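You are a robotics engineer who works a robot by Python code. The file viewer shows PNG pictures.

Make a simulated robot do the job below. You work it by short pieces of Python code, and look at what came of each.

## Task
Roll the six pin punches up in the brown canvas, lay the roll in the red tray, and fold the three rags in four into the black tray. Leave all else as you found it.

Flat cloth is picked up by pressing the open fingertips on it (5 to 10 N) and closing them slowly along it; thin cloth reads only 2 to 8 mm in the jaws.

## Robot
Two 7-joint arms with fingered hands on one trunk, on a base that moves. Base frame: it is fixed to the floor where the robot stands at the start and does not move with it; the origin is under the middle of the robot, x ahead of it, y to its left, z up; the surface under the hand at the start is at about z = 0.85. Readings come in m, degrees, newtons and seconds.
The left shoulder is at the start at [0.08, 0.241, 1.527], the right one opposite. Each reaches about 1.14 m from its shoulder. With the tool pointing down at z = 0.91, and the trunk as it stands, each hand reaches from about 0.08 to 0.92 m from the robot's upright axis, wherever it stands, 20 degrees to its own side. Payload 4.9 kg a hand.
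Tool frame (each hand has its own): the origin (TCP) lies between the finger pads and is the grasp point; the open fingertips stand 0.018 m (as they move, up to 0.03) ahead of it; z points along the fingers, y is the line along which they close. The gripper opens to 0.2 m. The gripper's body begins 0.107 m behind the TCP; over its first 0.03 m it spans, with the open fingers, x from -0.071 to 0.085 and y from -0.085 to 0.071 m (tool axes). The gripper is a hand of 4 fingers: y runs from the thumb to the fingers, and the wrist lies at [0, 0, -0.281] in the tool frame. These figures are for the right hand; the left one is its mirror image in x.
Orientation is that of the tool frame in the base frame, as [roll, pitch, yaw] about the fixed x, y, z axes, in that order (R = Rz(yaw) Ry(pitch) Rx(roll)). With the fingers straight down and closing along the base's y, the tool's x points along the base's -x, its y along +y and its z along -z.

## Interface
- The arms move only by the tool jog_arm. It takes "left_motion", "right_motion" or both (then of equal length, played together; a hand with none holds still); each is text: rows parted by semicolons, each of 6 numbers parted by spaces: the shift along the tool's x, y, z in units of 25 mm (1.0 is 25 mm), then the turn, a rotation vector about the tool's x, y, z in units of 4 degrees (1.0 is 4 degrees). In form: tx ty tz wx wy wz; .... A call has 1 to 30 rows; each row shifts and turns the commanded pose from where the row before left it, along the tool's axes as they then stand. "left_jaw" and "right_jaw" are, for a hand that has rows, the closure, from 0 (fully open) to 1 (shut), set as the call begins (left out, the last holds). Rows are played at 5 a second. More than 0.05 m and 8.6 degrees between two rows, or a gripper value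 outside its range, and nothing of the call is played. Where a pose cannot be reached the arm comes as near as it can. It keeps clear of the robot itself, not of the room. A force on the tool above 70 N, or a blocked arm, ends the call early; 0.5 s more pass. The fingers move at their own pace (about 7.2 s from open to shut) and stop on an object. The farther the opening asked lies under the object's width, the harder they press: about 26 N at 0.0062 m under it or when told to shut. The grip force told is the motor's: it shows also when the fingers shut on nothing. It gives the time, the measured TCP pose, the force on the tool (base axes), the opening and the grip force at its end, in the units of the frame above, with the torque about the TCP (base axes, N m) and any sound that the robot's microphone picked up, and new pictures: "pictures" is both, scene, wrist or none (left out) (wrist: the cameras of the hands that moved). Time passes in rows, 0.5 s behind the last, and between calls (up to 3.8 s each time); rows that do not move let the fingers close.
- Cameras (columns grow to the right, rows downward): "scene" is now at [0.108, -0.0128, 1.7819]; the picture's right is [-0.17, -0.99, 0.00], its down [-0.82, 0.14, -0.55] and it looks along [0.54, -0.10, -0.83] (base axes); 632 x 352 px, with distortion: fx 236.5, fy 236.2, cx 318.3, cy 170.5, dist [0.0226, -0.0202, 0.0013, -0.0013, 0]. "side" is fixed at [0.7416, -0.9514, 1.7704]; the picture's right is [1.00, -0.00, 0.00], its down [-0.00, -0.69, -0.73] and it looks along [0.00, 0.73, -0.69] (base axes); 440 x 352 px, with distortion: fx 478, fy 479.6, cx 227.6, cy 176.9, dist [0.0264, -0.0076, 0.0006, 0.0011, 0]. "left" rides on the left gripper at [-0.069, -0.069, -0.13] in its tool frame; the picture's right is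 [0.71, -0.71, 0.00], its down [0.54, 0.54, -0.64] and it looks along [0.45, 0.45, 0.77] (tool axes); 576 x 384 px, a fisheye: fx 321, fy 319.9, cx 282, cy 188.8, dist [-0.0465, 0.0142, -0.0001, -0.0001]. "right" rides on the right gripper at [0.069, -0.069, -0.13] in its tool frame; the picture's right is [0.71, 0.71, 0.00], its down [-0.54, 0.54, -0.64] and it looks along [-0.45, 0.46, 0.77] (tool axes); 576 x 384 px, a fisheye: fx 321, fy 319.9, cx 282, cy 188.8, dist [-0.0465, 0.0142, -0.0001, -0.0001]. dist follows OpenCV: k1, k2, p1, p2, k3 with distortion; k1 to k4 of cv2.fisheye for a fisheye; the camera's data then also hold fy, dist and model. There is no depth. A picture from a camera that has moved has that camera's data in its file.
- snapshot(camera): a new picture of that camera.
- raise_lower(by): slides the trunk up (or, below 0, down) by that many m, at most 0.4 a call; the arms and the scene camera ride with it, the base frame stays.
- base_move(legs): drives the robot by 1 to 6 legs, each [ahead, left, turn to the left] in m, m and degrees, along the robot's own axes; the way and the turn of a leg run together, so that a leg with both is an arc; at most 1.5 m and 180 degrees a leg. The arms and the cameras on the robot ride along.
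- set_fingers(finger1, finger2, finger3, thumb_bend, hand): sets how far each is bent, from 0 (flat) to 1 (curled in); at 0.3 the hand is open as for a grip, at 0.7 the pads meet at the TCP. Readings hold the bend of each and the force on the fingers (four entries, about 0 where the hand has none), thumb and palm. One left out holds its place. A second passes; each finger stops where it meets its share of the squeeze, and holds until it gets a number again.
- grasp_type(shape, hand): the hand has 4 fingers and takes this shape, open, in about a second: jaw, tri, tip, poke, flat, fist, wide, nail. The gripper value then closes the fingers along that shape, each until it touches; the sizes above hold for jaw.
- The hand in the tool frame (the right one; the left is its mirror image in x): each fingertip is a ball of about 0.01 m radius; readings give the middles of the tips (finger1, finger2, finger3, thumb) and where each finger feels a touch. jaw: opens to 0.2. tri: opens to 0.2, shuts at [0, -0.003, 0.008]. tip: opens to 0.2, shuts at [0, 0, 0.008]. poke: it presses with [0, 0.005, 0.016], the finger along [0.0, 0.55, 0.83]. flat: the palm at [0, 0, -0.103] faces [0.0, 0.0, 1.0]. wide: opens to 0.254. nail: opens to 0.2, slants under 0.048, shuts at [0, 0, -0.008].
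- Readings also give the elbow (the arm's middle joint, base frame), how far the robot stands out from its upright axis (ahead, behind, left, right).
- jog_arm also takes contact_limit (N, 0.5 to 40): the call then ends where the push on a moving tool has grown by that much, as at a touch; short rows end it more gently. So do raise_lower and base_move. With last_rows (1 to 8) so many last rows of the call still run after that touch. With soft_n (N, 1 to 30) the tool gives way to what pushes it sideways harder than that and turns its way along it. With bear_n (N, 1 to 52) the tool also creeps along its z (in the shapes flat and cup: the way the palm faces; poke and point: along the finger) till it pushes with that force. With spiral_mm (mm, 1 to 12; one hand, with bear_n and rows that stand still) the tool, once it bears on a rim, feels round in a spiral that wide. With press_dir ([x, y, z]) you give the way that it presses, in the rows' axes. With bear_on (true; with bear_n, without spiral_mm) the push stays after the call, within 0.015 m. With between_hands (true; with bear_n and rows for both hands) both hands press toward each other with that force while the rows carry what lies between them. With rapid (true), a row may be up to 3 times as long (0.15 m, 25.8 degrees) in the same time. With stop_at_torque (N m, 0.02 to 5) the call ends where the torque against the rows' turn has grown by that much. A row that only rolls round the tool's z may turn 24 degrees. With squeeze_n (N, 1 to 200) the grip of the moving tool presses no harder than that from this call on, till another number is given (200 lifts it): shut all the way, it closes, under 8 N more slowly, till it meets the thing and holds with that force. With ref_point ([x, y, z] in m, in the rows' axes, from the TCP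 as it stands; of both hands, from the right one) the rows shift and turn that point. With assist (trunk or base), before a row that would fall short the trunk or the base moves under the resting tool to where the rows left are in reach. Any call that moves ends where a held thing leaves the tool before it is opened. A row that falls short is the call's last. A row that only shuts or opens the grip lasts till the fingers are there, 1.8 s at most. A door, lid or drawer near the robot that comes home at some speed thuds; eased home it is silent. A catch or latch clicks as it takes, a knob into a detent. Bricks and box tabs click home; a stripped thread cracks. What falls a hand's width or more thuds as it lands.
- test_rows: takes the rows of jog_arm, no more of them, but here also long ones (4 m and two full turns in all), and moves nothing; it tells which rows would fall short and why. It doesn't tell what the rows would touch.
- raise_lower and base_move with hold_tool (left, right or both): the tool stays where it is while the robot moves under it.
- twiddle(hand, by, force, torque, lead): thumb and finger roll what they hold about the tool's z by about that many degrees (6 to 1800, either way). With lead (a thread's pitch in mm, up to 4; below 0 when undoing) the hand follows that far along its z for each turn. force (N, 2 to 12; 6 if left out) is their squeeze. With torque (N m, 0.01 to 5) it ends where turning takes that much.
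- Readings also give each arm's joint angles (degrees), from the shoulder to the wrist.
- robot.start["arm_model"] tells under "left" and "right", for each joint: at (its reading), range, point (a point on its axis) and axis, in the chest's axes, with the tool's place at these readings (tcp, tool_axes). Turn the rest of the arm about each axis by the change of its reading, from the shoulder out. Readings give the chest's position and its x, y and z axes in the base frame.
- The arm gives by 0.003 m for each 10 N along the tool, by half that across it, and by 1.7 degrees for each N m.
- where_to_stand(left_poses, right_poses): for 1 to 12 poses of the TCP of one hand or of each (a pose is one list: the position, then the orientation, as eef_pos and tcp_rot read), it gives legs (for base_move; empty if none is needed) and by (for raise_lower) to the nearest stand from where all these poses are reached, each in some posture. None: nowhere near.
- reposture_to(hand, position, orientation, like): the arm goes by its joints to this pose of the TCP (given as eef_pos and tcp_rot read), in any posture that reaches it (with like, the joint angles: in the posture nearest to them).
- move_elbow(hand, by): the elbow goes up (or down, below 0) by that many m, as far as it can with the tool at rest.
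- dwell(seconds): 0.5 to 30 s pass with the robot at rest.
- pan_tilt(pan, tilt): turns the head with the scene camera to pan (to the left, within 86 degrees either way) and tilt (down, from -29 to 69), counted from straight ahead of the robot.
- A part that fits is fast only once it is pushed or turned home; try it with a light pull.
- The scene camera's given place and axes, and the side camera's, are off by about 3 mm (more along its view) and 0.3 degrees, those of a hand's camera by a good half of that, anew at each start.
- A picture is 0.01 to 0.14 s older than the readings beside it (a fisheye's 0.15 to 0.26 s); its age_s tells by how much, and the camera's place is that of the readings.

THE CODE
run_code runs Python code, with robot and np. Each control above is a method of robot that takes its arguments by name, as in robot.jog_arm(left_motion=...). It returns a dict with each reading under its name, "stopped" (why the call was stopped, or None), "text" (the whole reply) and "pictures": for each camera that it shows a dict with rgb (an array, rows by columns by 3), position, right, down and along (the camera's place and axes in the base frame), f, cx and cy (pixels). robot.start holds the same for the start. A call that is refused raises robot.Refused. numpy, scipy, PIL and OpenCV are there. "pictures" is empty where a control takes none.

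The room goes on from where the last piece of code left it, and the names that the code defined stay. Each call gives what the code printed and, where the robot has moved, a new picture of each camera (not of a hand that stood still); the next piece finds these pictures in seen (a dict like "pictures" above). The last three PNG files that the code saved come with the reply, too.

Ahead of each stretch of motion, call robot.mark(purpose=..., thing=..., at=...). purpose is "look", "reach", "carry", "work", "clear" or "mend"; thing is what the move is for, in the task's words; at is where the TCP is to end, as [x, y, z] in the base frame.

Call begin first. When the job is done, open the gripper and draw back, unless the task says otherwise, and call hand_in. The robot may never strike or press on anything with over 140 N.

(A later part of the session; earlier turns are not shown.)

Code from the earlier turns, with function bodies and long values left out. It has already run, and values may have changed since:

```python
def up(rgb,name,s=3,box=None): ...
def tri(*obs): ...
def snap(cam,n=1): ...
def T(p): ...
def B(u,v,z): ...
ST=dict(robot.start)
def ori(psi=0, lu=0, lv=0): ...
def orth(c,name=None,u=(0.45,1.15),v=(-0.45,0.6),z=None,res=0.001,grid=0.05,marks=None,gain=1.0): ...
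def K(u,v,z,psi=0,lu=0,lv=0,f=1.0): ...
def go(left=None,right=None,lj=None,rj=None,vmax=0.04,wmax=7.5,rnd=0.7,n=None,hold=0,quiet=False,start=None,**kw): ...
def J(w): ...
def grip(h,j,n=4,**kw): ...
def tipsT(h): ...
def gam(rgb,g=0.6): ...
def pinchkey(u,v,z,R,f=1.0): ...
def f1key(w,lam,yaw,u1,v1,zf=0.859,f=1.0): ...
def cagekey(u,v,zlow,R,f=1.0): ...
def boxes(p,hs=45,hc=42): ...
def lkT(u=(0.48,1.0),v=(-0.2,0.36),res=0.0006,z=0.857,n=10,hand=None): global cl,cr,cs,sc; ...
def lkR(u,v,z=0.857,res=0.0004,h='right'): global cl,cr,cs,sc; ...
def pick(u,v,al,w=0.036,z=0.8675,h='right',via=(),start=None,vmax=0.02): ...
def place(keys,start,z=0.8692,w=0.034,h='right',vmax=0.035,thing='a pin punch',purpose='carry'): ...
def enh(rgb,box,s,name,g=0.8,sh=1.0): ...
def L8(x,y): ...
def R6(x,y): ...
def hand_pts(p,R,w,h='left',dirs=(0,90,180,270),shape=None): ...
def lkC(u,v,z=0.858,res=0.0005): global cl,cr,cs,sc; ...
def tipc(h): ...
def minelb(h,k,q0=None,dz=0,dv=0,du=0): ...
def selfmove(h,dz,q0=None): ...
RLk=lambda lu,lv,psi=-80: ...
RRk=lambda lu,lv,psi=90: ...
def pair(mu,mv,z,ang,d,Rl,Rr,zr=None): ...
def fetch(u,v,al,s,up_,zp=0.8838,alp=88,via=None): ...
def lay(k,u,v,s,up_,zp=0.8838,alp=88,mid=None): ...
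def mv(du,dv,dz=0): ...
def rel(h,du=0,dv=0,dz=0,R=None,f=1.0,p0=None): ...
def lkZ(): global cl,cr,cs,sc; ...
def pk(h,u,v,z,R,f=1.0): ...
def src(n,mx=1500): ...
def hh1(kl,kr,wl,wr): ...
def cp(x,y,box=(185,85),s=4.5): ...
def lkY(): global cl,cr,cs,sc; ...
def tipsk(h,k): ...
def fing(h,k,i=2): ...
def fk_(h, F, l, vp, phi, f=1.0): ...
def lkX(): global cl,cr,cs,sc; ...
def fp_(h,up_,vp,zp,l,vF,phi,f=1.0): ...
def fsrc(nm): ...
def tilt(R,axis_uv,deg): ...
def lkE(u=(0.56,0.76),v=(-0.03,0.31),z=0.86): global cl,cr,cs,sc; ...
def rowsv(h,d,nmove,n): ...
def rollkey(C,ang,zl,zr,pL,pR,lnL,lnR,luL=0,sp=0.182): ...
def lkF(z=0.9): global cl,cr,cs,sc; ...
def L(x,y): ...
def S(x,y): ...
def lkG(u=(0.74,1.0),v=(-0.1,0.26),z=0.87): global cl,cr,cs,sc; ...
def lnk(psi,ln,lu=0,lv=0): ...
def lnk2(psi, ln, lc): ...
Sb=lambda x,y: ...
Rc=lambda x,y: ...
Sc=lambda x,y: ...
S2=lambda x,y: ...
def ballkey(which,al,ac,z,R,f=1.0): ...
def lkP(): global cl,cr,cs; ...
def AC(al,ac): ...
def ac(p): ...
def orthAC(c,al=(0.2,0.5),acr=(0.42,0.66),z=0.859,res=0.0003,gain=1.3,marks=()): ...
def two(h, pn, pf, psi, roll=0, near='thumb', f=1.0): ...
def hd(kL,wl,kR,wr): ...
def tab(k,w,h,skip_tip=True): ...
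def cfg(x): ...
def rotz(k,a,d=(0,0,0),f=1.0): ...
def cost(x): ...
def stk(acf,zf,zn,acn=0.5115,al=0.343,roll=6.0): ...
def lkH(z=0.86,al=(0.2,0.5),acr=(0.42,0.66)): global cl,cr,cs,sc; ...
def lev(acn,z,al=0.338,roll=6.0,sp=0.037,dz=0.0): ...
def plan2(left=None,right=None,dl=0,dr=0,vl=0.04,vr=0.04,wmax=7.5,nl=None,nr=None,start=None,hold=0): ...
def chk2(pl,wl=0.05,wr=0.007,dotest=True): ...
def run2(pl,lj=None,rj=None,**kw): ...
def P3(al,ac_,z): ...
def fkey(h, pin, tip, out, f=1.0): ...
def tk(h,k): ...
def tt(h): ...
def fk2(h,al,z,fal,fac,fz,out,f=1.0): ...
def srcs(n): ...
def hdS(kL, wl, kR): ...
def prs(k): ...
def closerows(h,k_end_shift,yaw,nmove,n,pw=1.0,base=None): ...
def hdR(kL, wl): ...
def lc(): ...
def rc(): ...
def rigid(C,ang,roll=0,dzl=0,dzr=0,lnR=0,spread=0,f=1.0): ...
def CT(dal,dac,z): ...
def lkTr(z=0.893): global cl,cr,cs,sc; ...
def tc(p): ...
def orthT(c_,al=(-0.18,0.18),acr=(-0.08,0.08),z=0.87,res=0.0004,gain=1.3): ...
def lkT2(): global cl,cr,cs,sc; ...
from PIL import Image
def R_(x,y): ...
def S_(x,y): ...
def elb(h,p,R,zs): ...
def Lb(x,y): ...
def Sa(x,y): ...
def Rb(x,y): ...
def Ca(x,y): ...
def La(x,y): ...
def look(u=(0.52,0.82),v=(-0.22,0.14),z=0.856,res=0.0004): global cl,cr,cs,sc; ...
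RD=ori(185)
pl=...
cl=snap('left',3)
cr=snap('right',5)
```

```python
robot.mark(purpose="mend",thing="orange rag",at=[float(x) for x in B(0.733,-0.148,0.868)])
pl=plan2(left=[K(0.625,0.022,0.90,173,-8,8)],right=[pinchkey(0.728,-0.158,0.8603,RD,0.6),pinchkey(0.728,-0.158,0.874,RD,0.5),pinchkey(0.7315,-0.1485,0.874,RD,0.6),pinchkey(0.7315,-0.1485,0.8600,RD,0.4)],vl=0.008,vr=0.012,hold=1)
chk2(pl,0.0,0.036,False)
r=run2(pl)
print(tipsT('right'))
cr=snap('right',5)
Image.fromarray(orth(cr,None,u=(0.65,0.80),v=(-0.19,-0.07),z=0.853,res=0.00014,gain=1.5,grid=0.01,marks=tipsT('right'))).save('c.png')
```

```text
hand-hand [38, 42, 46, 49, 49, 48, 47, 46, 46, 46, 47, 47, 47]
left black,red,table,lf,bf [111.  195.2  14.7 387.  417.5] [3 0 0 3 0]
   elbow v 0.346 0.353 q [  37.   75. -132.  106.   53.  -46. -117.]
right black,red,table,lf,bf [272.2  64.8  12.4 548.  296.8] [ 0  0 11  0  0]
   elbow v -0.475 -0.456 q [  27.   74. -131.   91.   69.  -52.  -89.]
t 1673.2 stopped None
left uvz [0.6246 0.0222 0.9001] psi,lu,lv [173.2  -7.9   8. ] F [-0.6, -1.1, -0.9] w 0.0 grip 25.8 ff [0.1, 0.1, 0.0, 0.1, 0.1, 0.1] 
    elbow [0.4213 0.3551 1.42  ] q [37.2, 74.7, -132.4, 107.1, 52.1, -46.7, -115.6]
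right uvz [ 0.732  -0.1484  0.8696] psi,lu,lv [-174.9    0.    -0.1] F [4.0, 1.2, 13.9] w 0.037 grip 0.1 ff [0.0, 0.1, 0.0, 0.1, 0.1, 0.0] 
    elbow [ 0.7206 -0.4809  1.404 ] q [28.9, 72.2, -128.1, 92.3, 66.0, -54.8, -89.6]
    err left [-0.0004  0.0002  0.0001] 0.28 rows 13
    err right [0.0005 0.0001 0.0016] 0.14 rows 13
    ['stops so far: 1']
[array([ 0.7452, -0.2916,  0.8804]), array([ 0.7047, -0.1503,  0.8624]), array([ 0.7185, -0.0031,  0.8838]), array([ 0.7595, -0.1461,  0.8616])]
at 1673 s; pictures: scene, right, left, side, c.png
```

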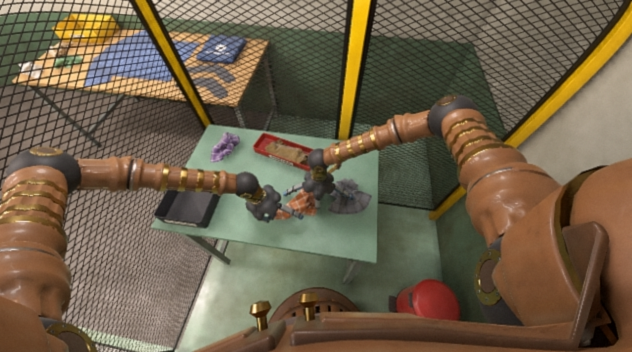

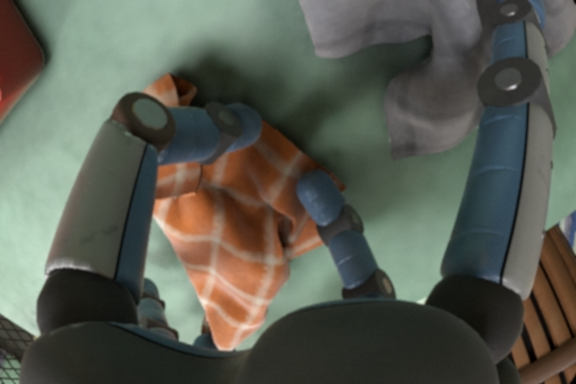

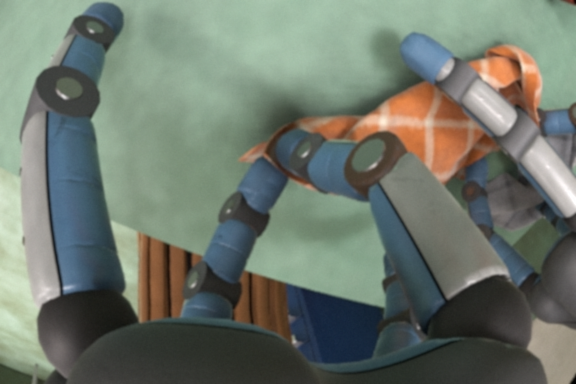

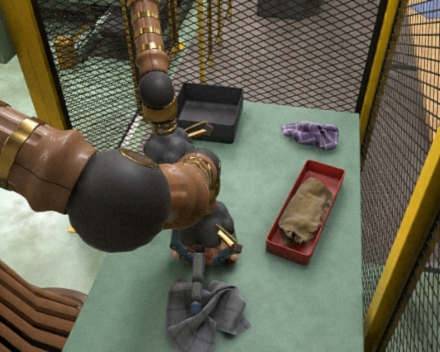

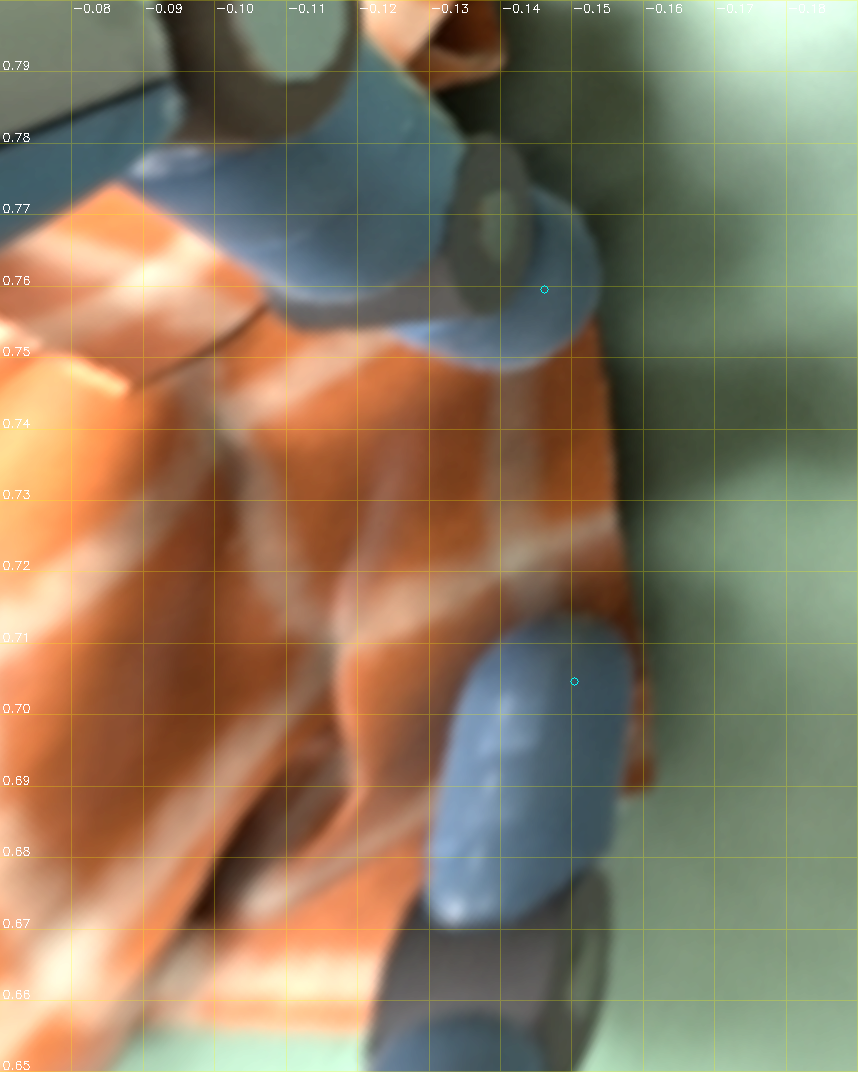

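```python
robot.mark(purpose="reach",thing="orange rag",at=[float(x) for x in B(0.732,-0.148,0.868)])
r=grip('right',1.0,9,bear_n=8)
cr=snap('right',4);cl=snap('left',3);up(np.hstack([gam(cl['rgb'],0.8),gam(cr['rgb'],0.75)]),'a.png',1.7)
```

```text
t 1676.6 stopped None
right uvz [ 0.7315 -0.1484  0.8707] psi,lu,lv [-174.9    0.3   -0.1] F [-1.6, 1.6, 7.2] w 0.0 grip 25.5 ff [0.0, 0.0, 0.1, 0.0, 0.0, 0.0] 
    elbow [ 0.7208 -0.4819  1.404 ] q [29.0, 72.2, -128.0, 92.4, 66.4, -54.9, -90.0]
   tips [[0.1152, -0.0002, 0.0058], [-0.0004, 0.0108, 0.0089], [-0.116, 0.0001, 0.0065], [-0.0003, -0.0067, 0.0078]]
at 1677 s; pictures: scene, right, side, a.png
```

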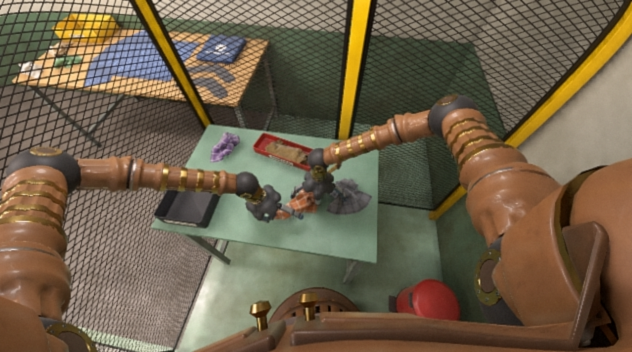

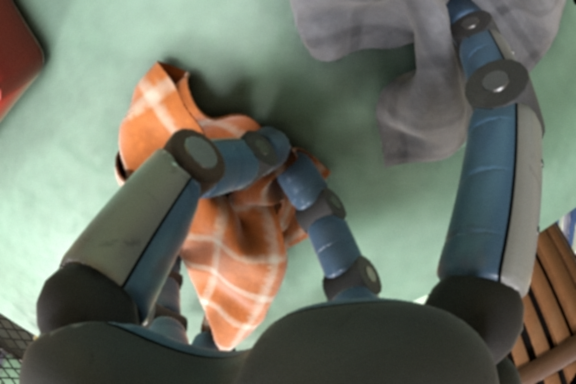

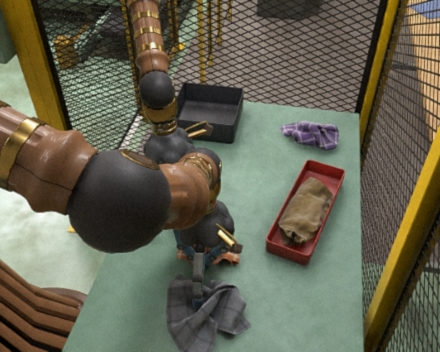

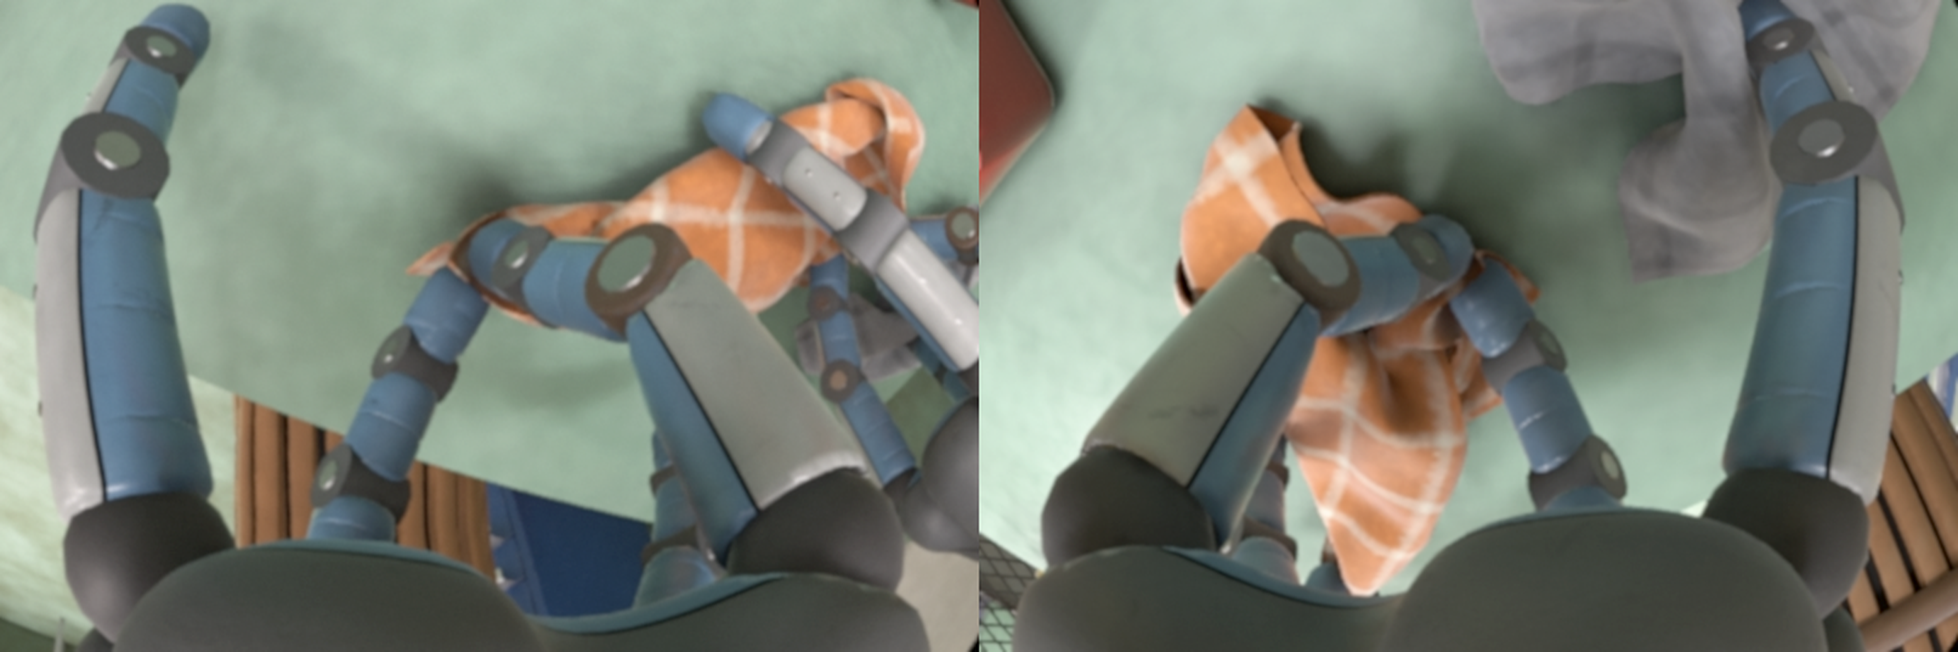

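```python
robot.mark(purpose="work",thing="orange rag",at=[float(x) for x in B(0.54,0.09,1.12)])
R1=ori(170,-4,4);R2=ori(178)
a0=pair(0.675,-0.06,0.92,119,0.195,R1,R2)
a1=pair(0.63,0.0,1.05,105,0.195,ori(166),ori(170))
a2=pair(0.545,0.085,1.11,90,0.20,ori(162),ori(162))
pl=plan2(left=[a0[0],a1[0],a2[0]],right=[a0[1],a1[1],a2[1]],nl=18,nr=18)
chk2(pl,0.0,0.0,True)
def dists(pl): 
    print('d',[int(round(1000*np.linalg.norm(a[0]+a[1].apply([0,0,.008])-b[0]-b[1].apply([0,0,.008])))) for a,b in zip(pl['left'][1],pl['right'][1])])
dists(pl)
```

```text
hand-hand [52, 47, 44, 43, 40, 37, 34, 30, 27, 24, 23, 23, 23, 23, 25, 26, 27, 28]
left black,red,table,lf,bf [100.9 205.3  24.  230.6 411.9] [ 4  0  0 17  3]
   elbow v 0.346 0.43 q [  53.  104. -126.  128.   79.  -53. -143.]
right black,red,table,lf,bf [255.   85.5   9.5 430.6 303.4] [16  0  0 17  0]
   elbow v -0.493 -0.368 q [  15.   82. -108.  119.   74.  -79.  -37.]
every row is in reach
d [201, 200, 200, 201, 200, 198, 197, 196, 195, 194, 194, 194, 194, 195, 196, 198, 199, 200]
at 1677 s; pictures: scene, side
```

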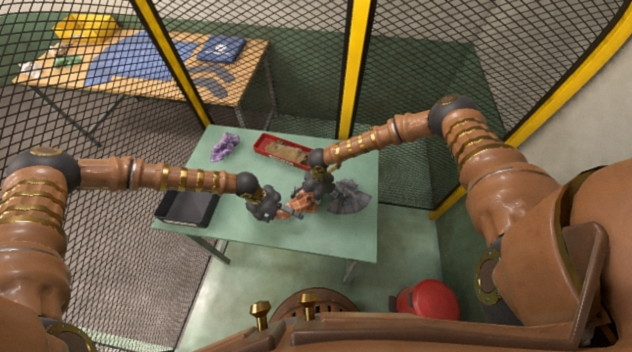

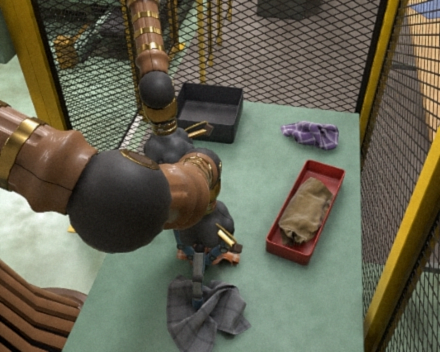

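```python
robot.mark(purpose="work",thing="orange rag",at=[float(x) for x in B(0.545,0.025,1.12)])
a1=pair(0.63,-0.02,1.05,105,0.197,ori(166),ori(170))
a2=pair(0.545,0.025,1.11,90,0.202,ori(162),ori(162))
pl=plan2(left=[a0[0],a1[0],a2[0]],right=[a0[1],a1[1],a2[1]],nl=18,nr=18)
chk2(pl,0.0,0.0,False);dists(pl)
r=run2(pl)
print(ST['left_fingertips'],ST['right_fingertips'])
```

```text
hand-hand [52, 47, 43, 41, 39, 35, 32, 28, 25, 22, 20, 20, 21, 23, 25, 27, 29, 30]
left black,red,table,lf,bf [105.3 205.3  23.2 289.6 411.7] [ 4  0  0 17  3]
   elbow v 0.345 0.414 q [  48.  102. -124.  130.   76.  -56. -133.]
right black,red,table,lf,bf [274.9  85.2   9.  491.6 303.2] [ 5  0  0 17  0]
   elbow v -0.497 -0.426 q [  22.   83. -110.  126.   72.  -78.  -36.]
d [201, 199, 199, 199, 198, 197, 196, 195, 194, 194, 193, 193, 194, 196, 197, 199, 201, 202]
t 1681.2 stopped None
left uvz [0.5455 0.1265 1.1181] psi,lu,lv [161.7  -0.1   0. ] F [0.6, -2.6, -0.6] w 0.0 grip 25.6 ff [0.0, 0.0, 0.0, 0.0, 0.0, 0.0] 
    elbow [0.3664 0.4111 1.644 ] q [47.6, 103.1, -125.0, 131.3, 75.7, -55.3, -132.3]
right uvz [ 0.5431 -0.0762  1.1137] psi,lu,lv [162.3   0.   -0. ] F [0.5, 0.6, 0.8] w 0.0 grip 25.9 ff [0.0, 0.0, 0.0, 0.0, 0.0, 0.0] 
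    elbow [ 0.7463 -0.4264  1.486 ] q [22.2, 81.5, -110.3, 127.2, 70.5, -79.4, -35.8]
    err left [0.0005 0.0005 0.0001] 0.32 rows 18
    err right [-0.0019 -0.0002 -0.0043] 0.3 rows 18
    ['stops so far: 1']
[[-0.1155, -0.0001, 0.0069], [0.0001, 0.0099, 0.0074], [0.1163, -0.0003, 0.0062], [-0.0007, -0.0085, 0.0079]] [[0.1152, -0.0002, 0.0058], [-0.0004, 0.0108, 0.0089], [-0.1146, -0.0011, 0.0062], [-0.0003, -0.0067, 0.0078]]
at 1682 s; pictures: scene, right, left, side
```

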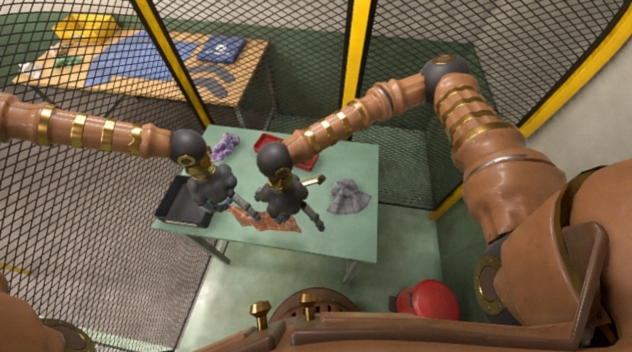

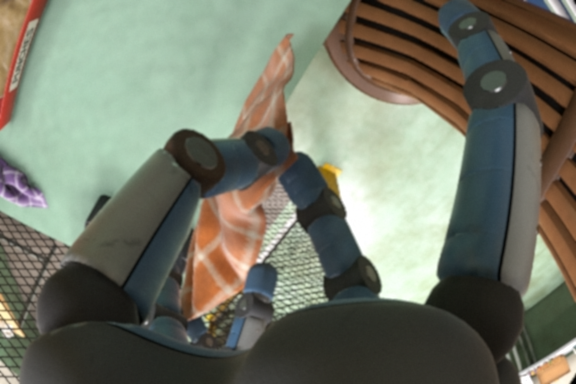

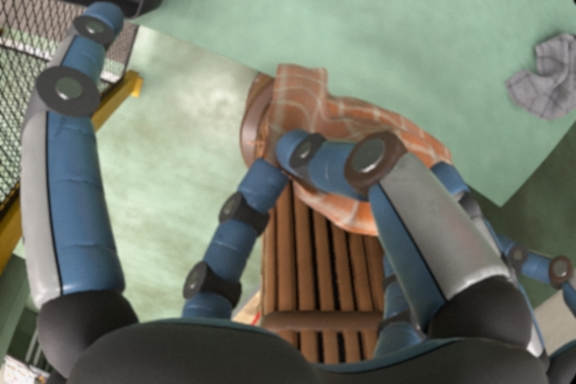

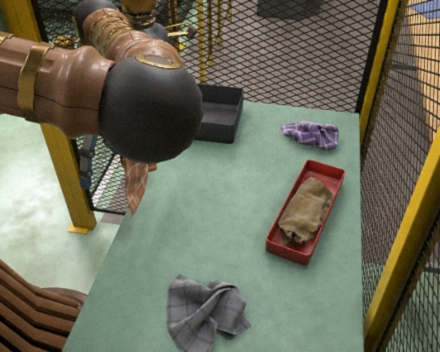

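```python
cs=snap('side',8);sc=snap('scene',16);cr=snap('right',5);cl=snap('left',5)
a=enh(cl['rgb'],(230,40,480,260),4,None,0.8,1.2); b=enh(cr['rgb'],(150,20,340,340),2.75,None,0.8,1.2)
Image.fromarray(np.hstack([a,b])).save('a.png')
a=enh(sc['rgb'],(210,185,320,245),11,None,0.75,1.4); b=enh(cs['rgb'],(105,150,175,225),8.8,None,0.75,1.2)
Image.fromarray(np.hstack([a,b])).save('b.png')
```

```text
at 1683 s; pictures: a.png, b.png
```

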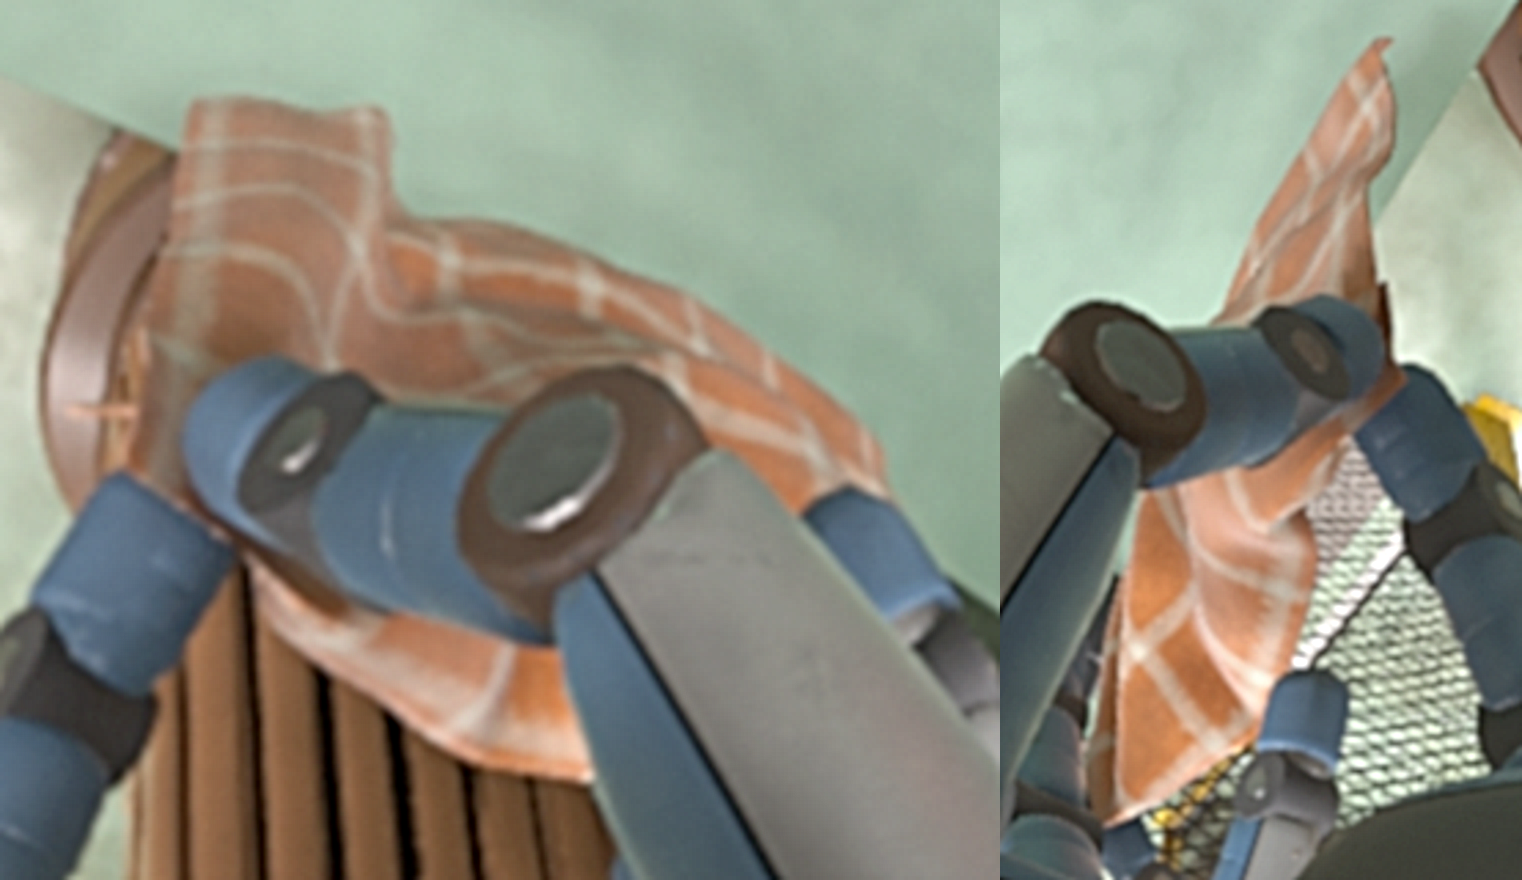

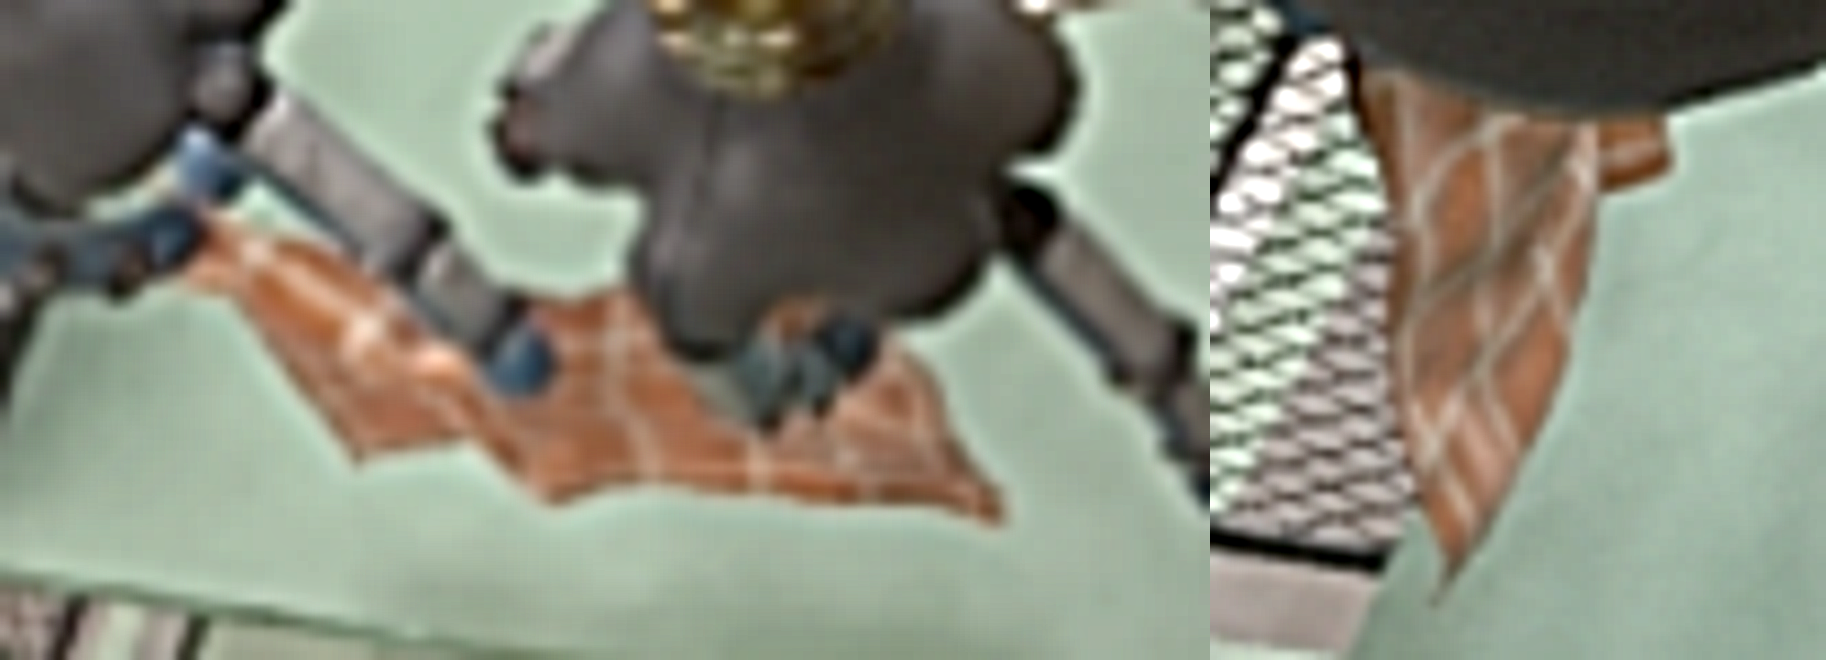

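```python
La=lambda x,y:(cl,230+x/4-0.4,40+y/4-0.4)
Ra=lambda x,y:(cr,150+(x-1000)/2.75-0.3,20+y/2.75-0.3)
Cb=lambda x,y:(sc,210+x/11-0.5,185+y/11-0.5)
Sb=lambda x,y:(cs,105+(x-1210)/8.8-0.5,150+y/8.8-0.5)
p,e=tri(La(195,100),Cb(358,462));print('B',T(p),e)
p,e=tri(Ra(1392,40),Cb(1002,520),Sb(1437,600));print('A',T(p),e)
print(tipc('left'),tipc('right'))
```

```text
B [0.5403 0.1296 0.9315] [0.0014, 0.0014]
A [ 0.5477 -0.1041  0.9321] [0.0038, 0.0068, 0.0048]
[0.5449 0.127  1.1104] [ 0.5412 -0.0753  1.1053]
at 1683 s; pictures: none, as the robot has not moved
```

```python
robot.mark(purpose="work",thing="orange rag",at=[float(x) for x in B(0.755,0.02,0.905)])
Rq=ori(163)
ks=[pair(0.545,0.022,1.05,90,0.215,Rq,Rq),pair(0.615,0.02,0.987,90,0.218,Rq,Rq),pair(0.70,0.02,0.92,90,0.22,Rq,Rq),pair(0.755,0.02,0.897,90,0.22,Rq,Rq)]
pl=plan2(left=[k[0] for k in ks],right=[k[1] for k in ks],nl=19,nr=19)
chk2(pl,0.0,0.0,False);dists(pl)
r=run2(pl)
print(ST['left_fingertips'],ST['right_fingertips'])
look(u=(0.50,0.82),v=(-0.16,0.20),res=0.0004)
```

```text
hand-hand [31, 34, 37, 38, 40, 40, 40, 40, 40, 40, 40, 40, 40, 40, 40, 40, 40, 40, 40]
left black,red,table,lf,bf [ 26.8 105.1  36.  284.9 266.8] [13 18 18 17 18]
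   elbow v 0.305 0.414 q [  26.   78. -128.   78.   84.  -51. -157.]
right black,red,table,lf,bf [230.9  67.5  36.  492.7 303.1] [13 18 18  0 18]
   elbow v -0.454 -0.428 q [  24.   71. -121.   87.   71.  -60.  -72.]
d [204, 207, 211, 214, 216, 216, 217, 217, 218, 218, 219, 219, 219, 220, 220, 220, 220, 220, 220]
t 1686.9 stopped None
left uvz [0.7545 0.13   0.9045] psi,lu,lv [163.2  -0.1  -0.3] F [0.2, -0.2, -0.1] w 0.0 grip 26.4 ff [0.0, 0.1, 0.0, 0.1, 0.0, 0.0] 
    elbow [0.4827 0.3083 1.452 ] q [27.0, 78.7, -127.9, 80.6, 82.4, -51.2, -154.6]
right uvz [ 0.7567 -0.0916  0.9059] psi,lu,lv [162.9  -0.2  -0.2] F [0.1, 1.8, -0.2] w 0.0 grip 26.2 ff [0.0, 0.0, 0.0, 0.1, 0.1, 0.0] 
    elbow [ 0.7247 -0.4476  1.406 ] q [24.8, 72.0, -120.7, 88.5, 69.5, -60.2, -70.4]
    err left [-0.0005  0.     -0.0005] 0.36 rows 19
    err right [ 0.0017 -0.0016  0.0009] 0.25 rows 19
    ['stops so far: 1']
[[-0.1155, -0.0001, 0.0069], [0.0001, 0.0099, 0.0074], [0.1163, -0.0003, 0.0062], [-0.0007, -0.0085, 0.0079]] [[0.1152, -0.0002, 0.0058], [-0.0004, 0.0108, 0.0089], [-0.1146, -0.0011, 0.0062], [-0.0003, -0.0067, 0.0078]]
at 1687 s; pictures: scene, right, left, side, a.png, b.png, c.png
```

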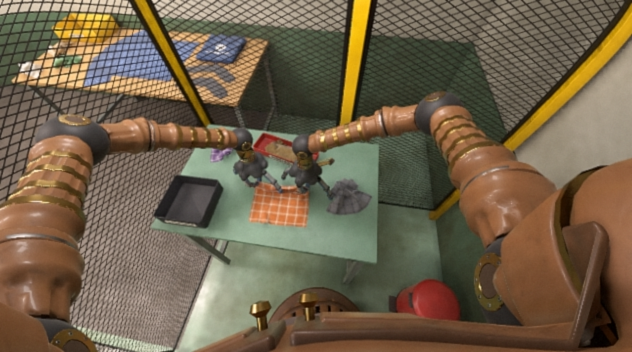

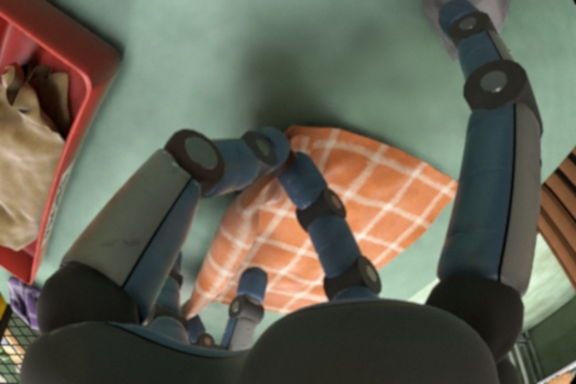

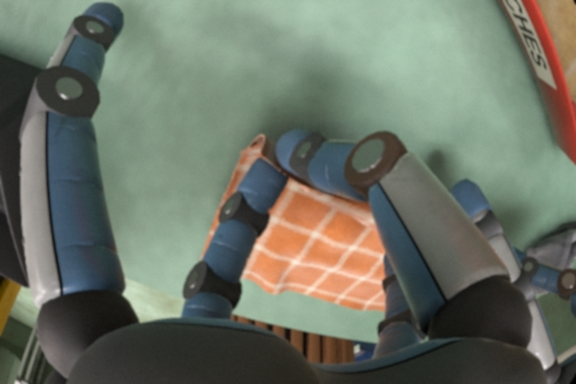

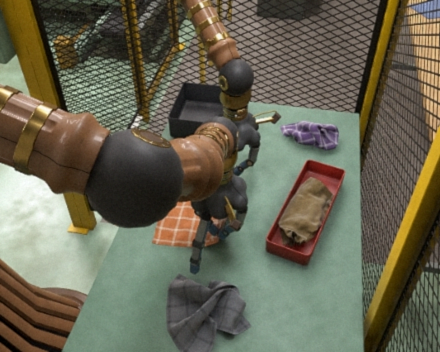

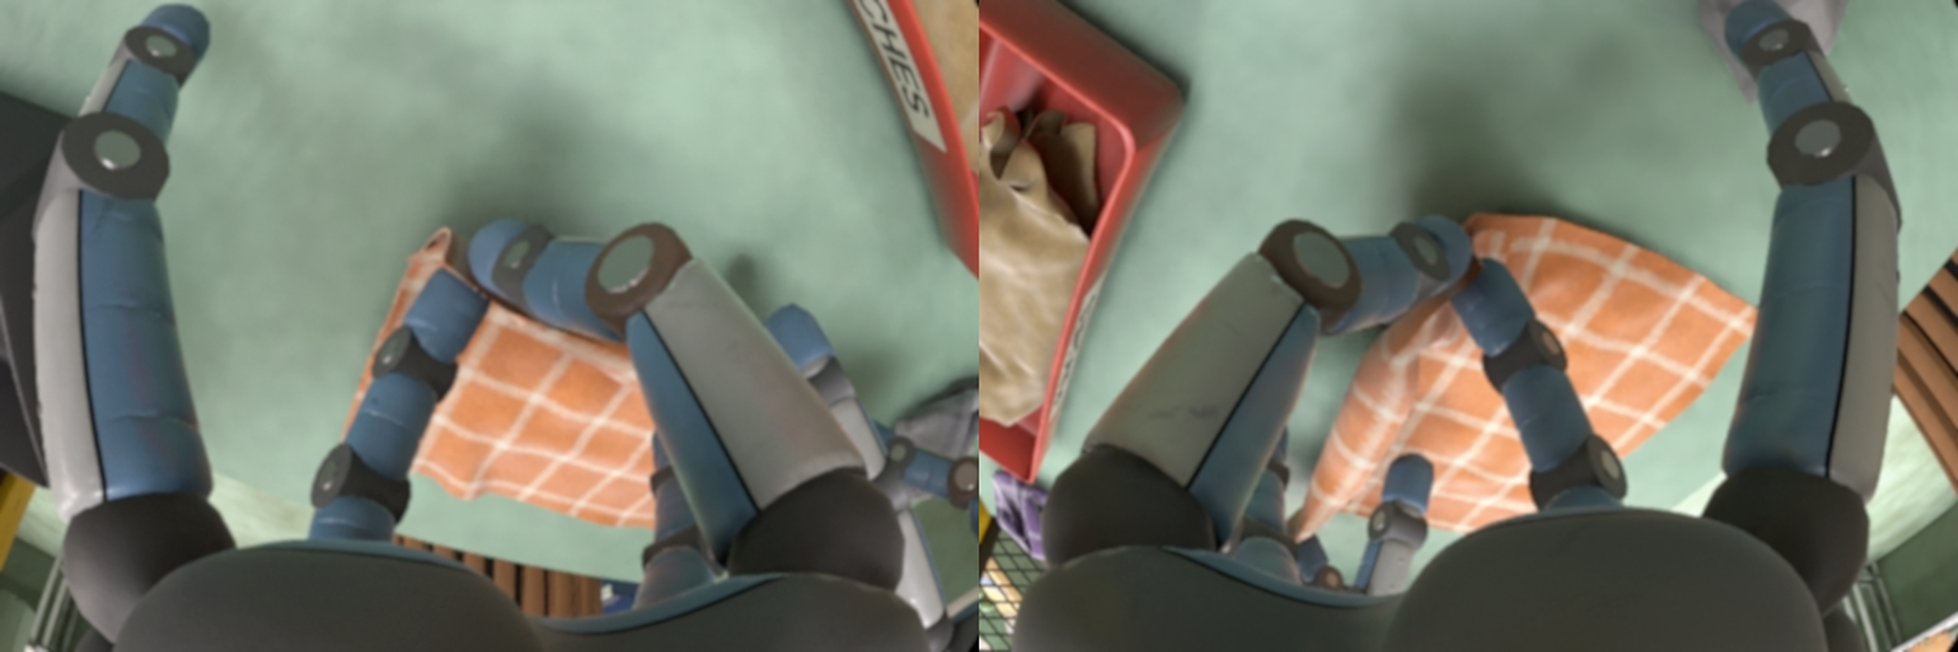

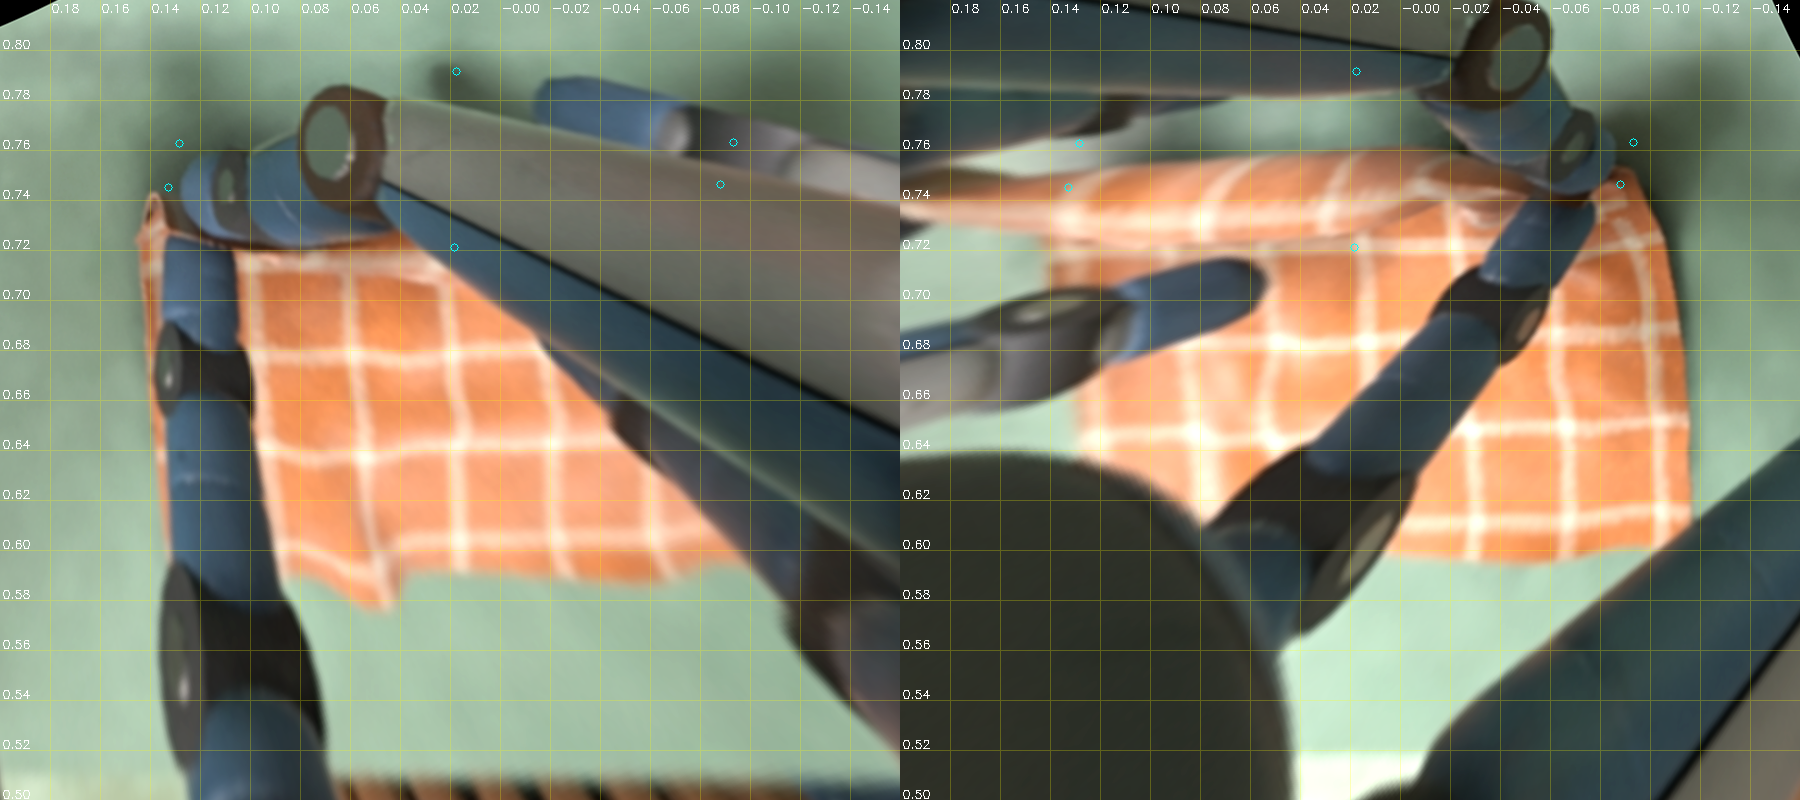

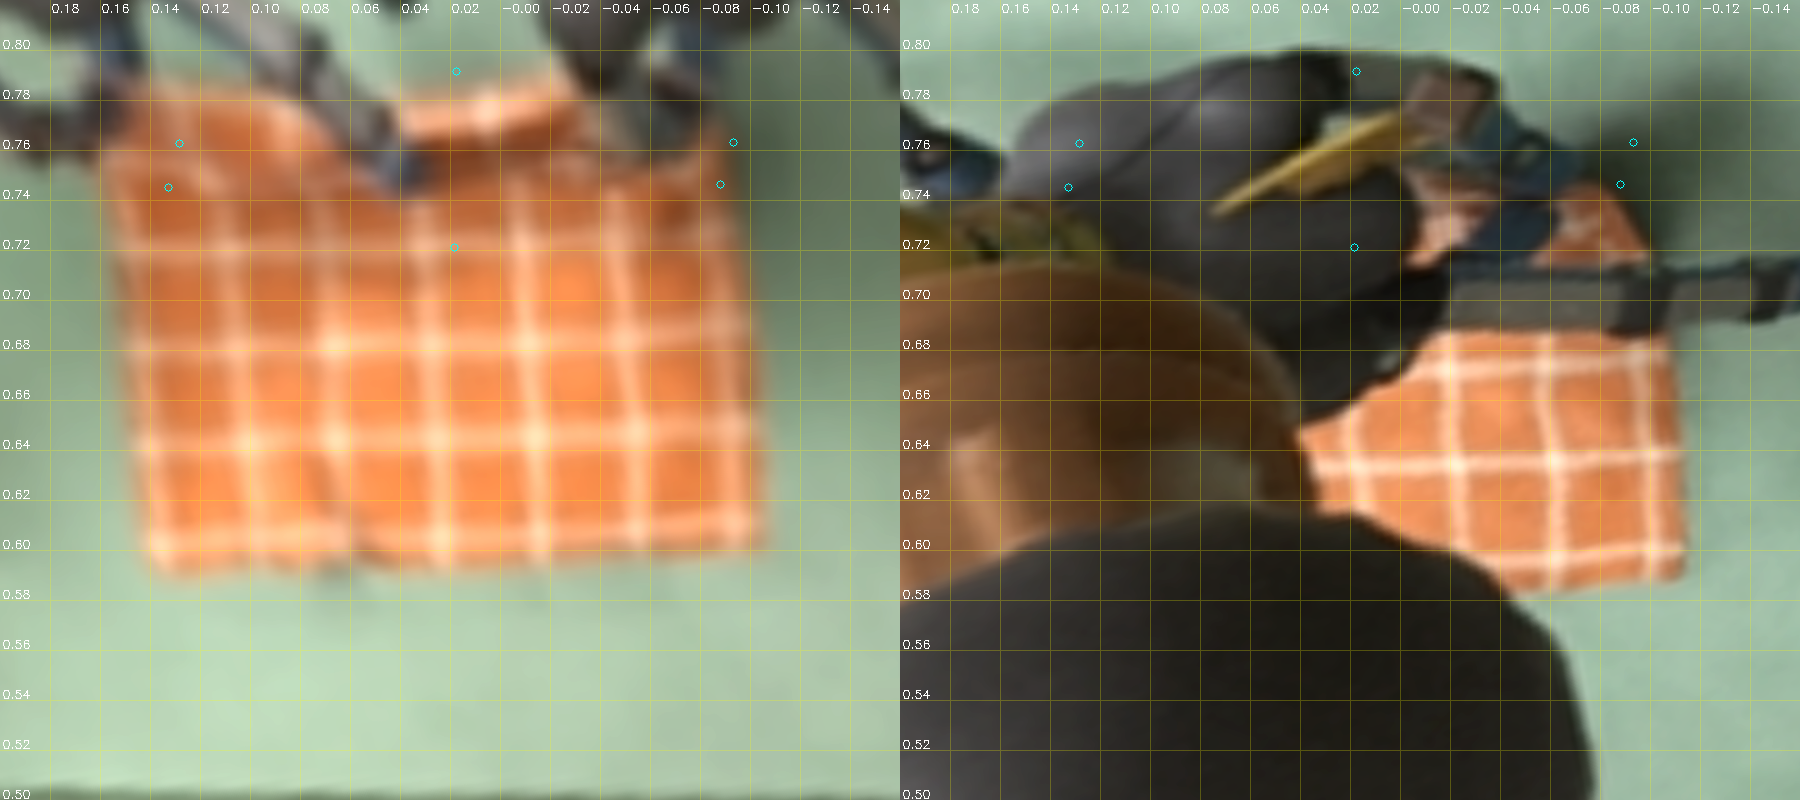

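```python
robot.mark(purpose="work",thing="orange rag",at=[float(x) for x in B(0.65,0.014,0.885)])
ks=[pair(0.735,0.019,0.915,91,0.221,Rq,Rq),pair(0.70,0.017,0.916,91.5,0.222,Rq,Rq),pair(0.668,0.015,0.898,92,0.223,Rq,Rq),pair(0.650,0.014,0.878,92,0.224,Rq,Rq)]
pl=plan2(left=[k[0] for k in ks],right=[k[1] for k in ks],nl=11,nr=11)
chk2(pl,0.0,0.0,False);dists(pl)
r=run2(pl)
print(tipc('left'),tipc('right'))
look(u=(0.54,0.78),v=(-0.16,0.20),res=0.0004)
```

```text
hand-hand [42, 43, 43, 44, 45, 45, 46, 47, 48, 48, 49]
left black,red,table,lf,bf [ 12.3 110.1  17.  284.9 271.5] [ 7  0 10  0  0]
   elbow v 0.309 0.35 q [  34.   79. -134.   96.   70.  -48. -142.]
right black,red,table,lf,bf [234.7  72.1  17.  506.5 305.4] [ 6  0 10  1  0]
   elbow v -0.453 -0.445 q [  25.   69. -125.   98.   61.  -62.  -57.]
d [222, 221, 221, 221, 222, 222, 223, 223, 223, 224, 224]
t 1689.6 stopped None
left uvz [0.6467 0.1267 0.8865] psi,lu,lv [163.2   0.3   0.3] F [-0.4, -0.7, 0.0] w 0.0 grip 25.7 ff [0.0, 0.0, 0.1, 0.0, 0.1, 0.1] 
    elbow [0.4303 0.3557 1.443 ] q [36.2, 77.5, -132.3, 96.1, 68.7, -50.7, -142.6]
right uvz [ 0.653  -0.0984  0.8858] psi,lu,lv [162.8   0.1   0.4] F [3.4, 1.0, 0.2] w 0.0 grip 26.3 ff [0.0, 0.0, 0.0, 0.0, 0.0, 0.0] 
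    elbow [ 0.7153 -0.4463  1.386 ] q [24.5, 69.3, -125.3, 98.7, 60.5, -61.5, -56.1]
    err left [0.0006 0.0007 0.0005] 0.49 rows 11
    err right [-0.0009 -0.0005 -0.0002] 0.45 rows 11
    ['stops so far: 1']
[0.646  0.1271 0.8789] [ 0.6511 -0.0975  0.8774]
at 1690 s; pictures: scene, right, left, side, a.png, b.png, c.png
```

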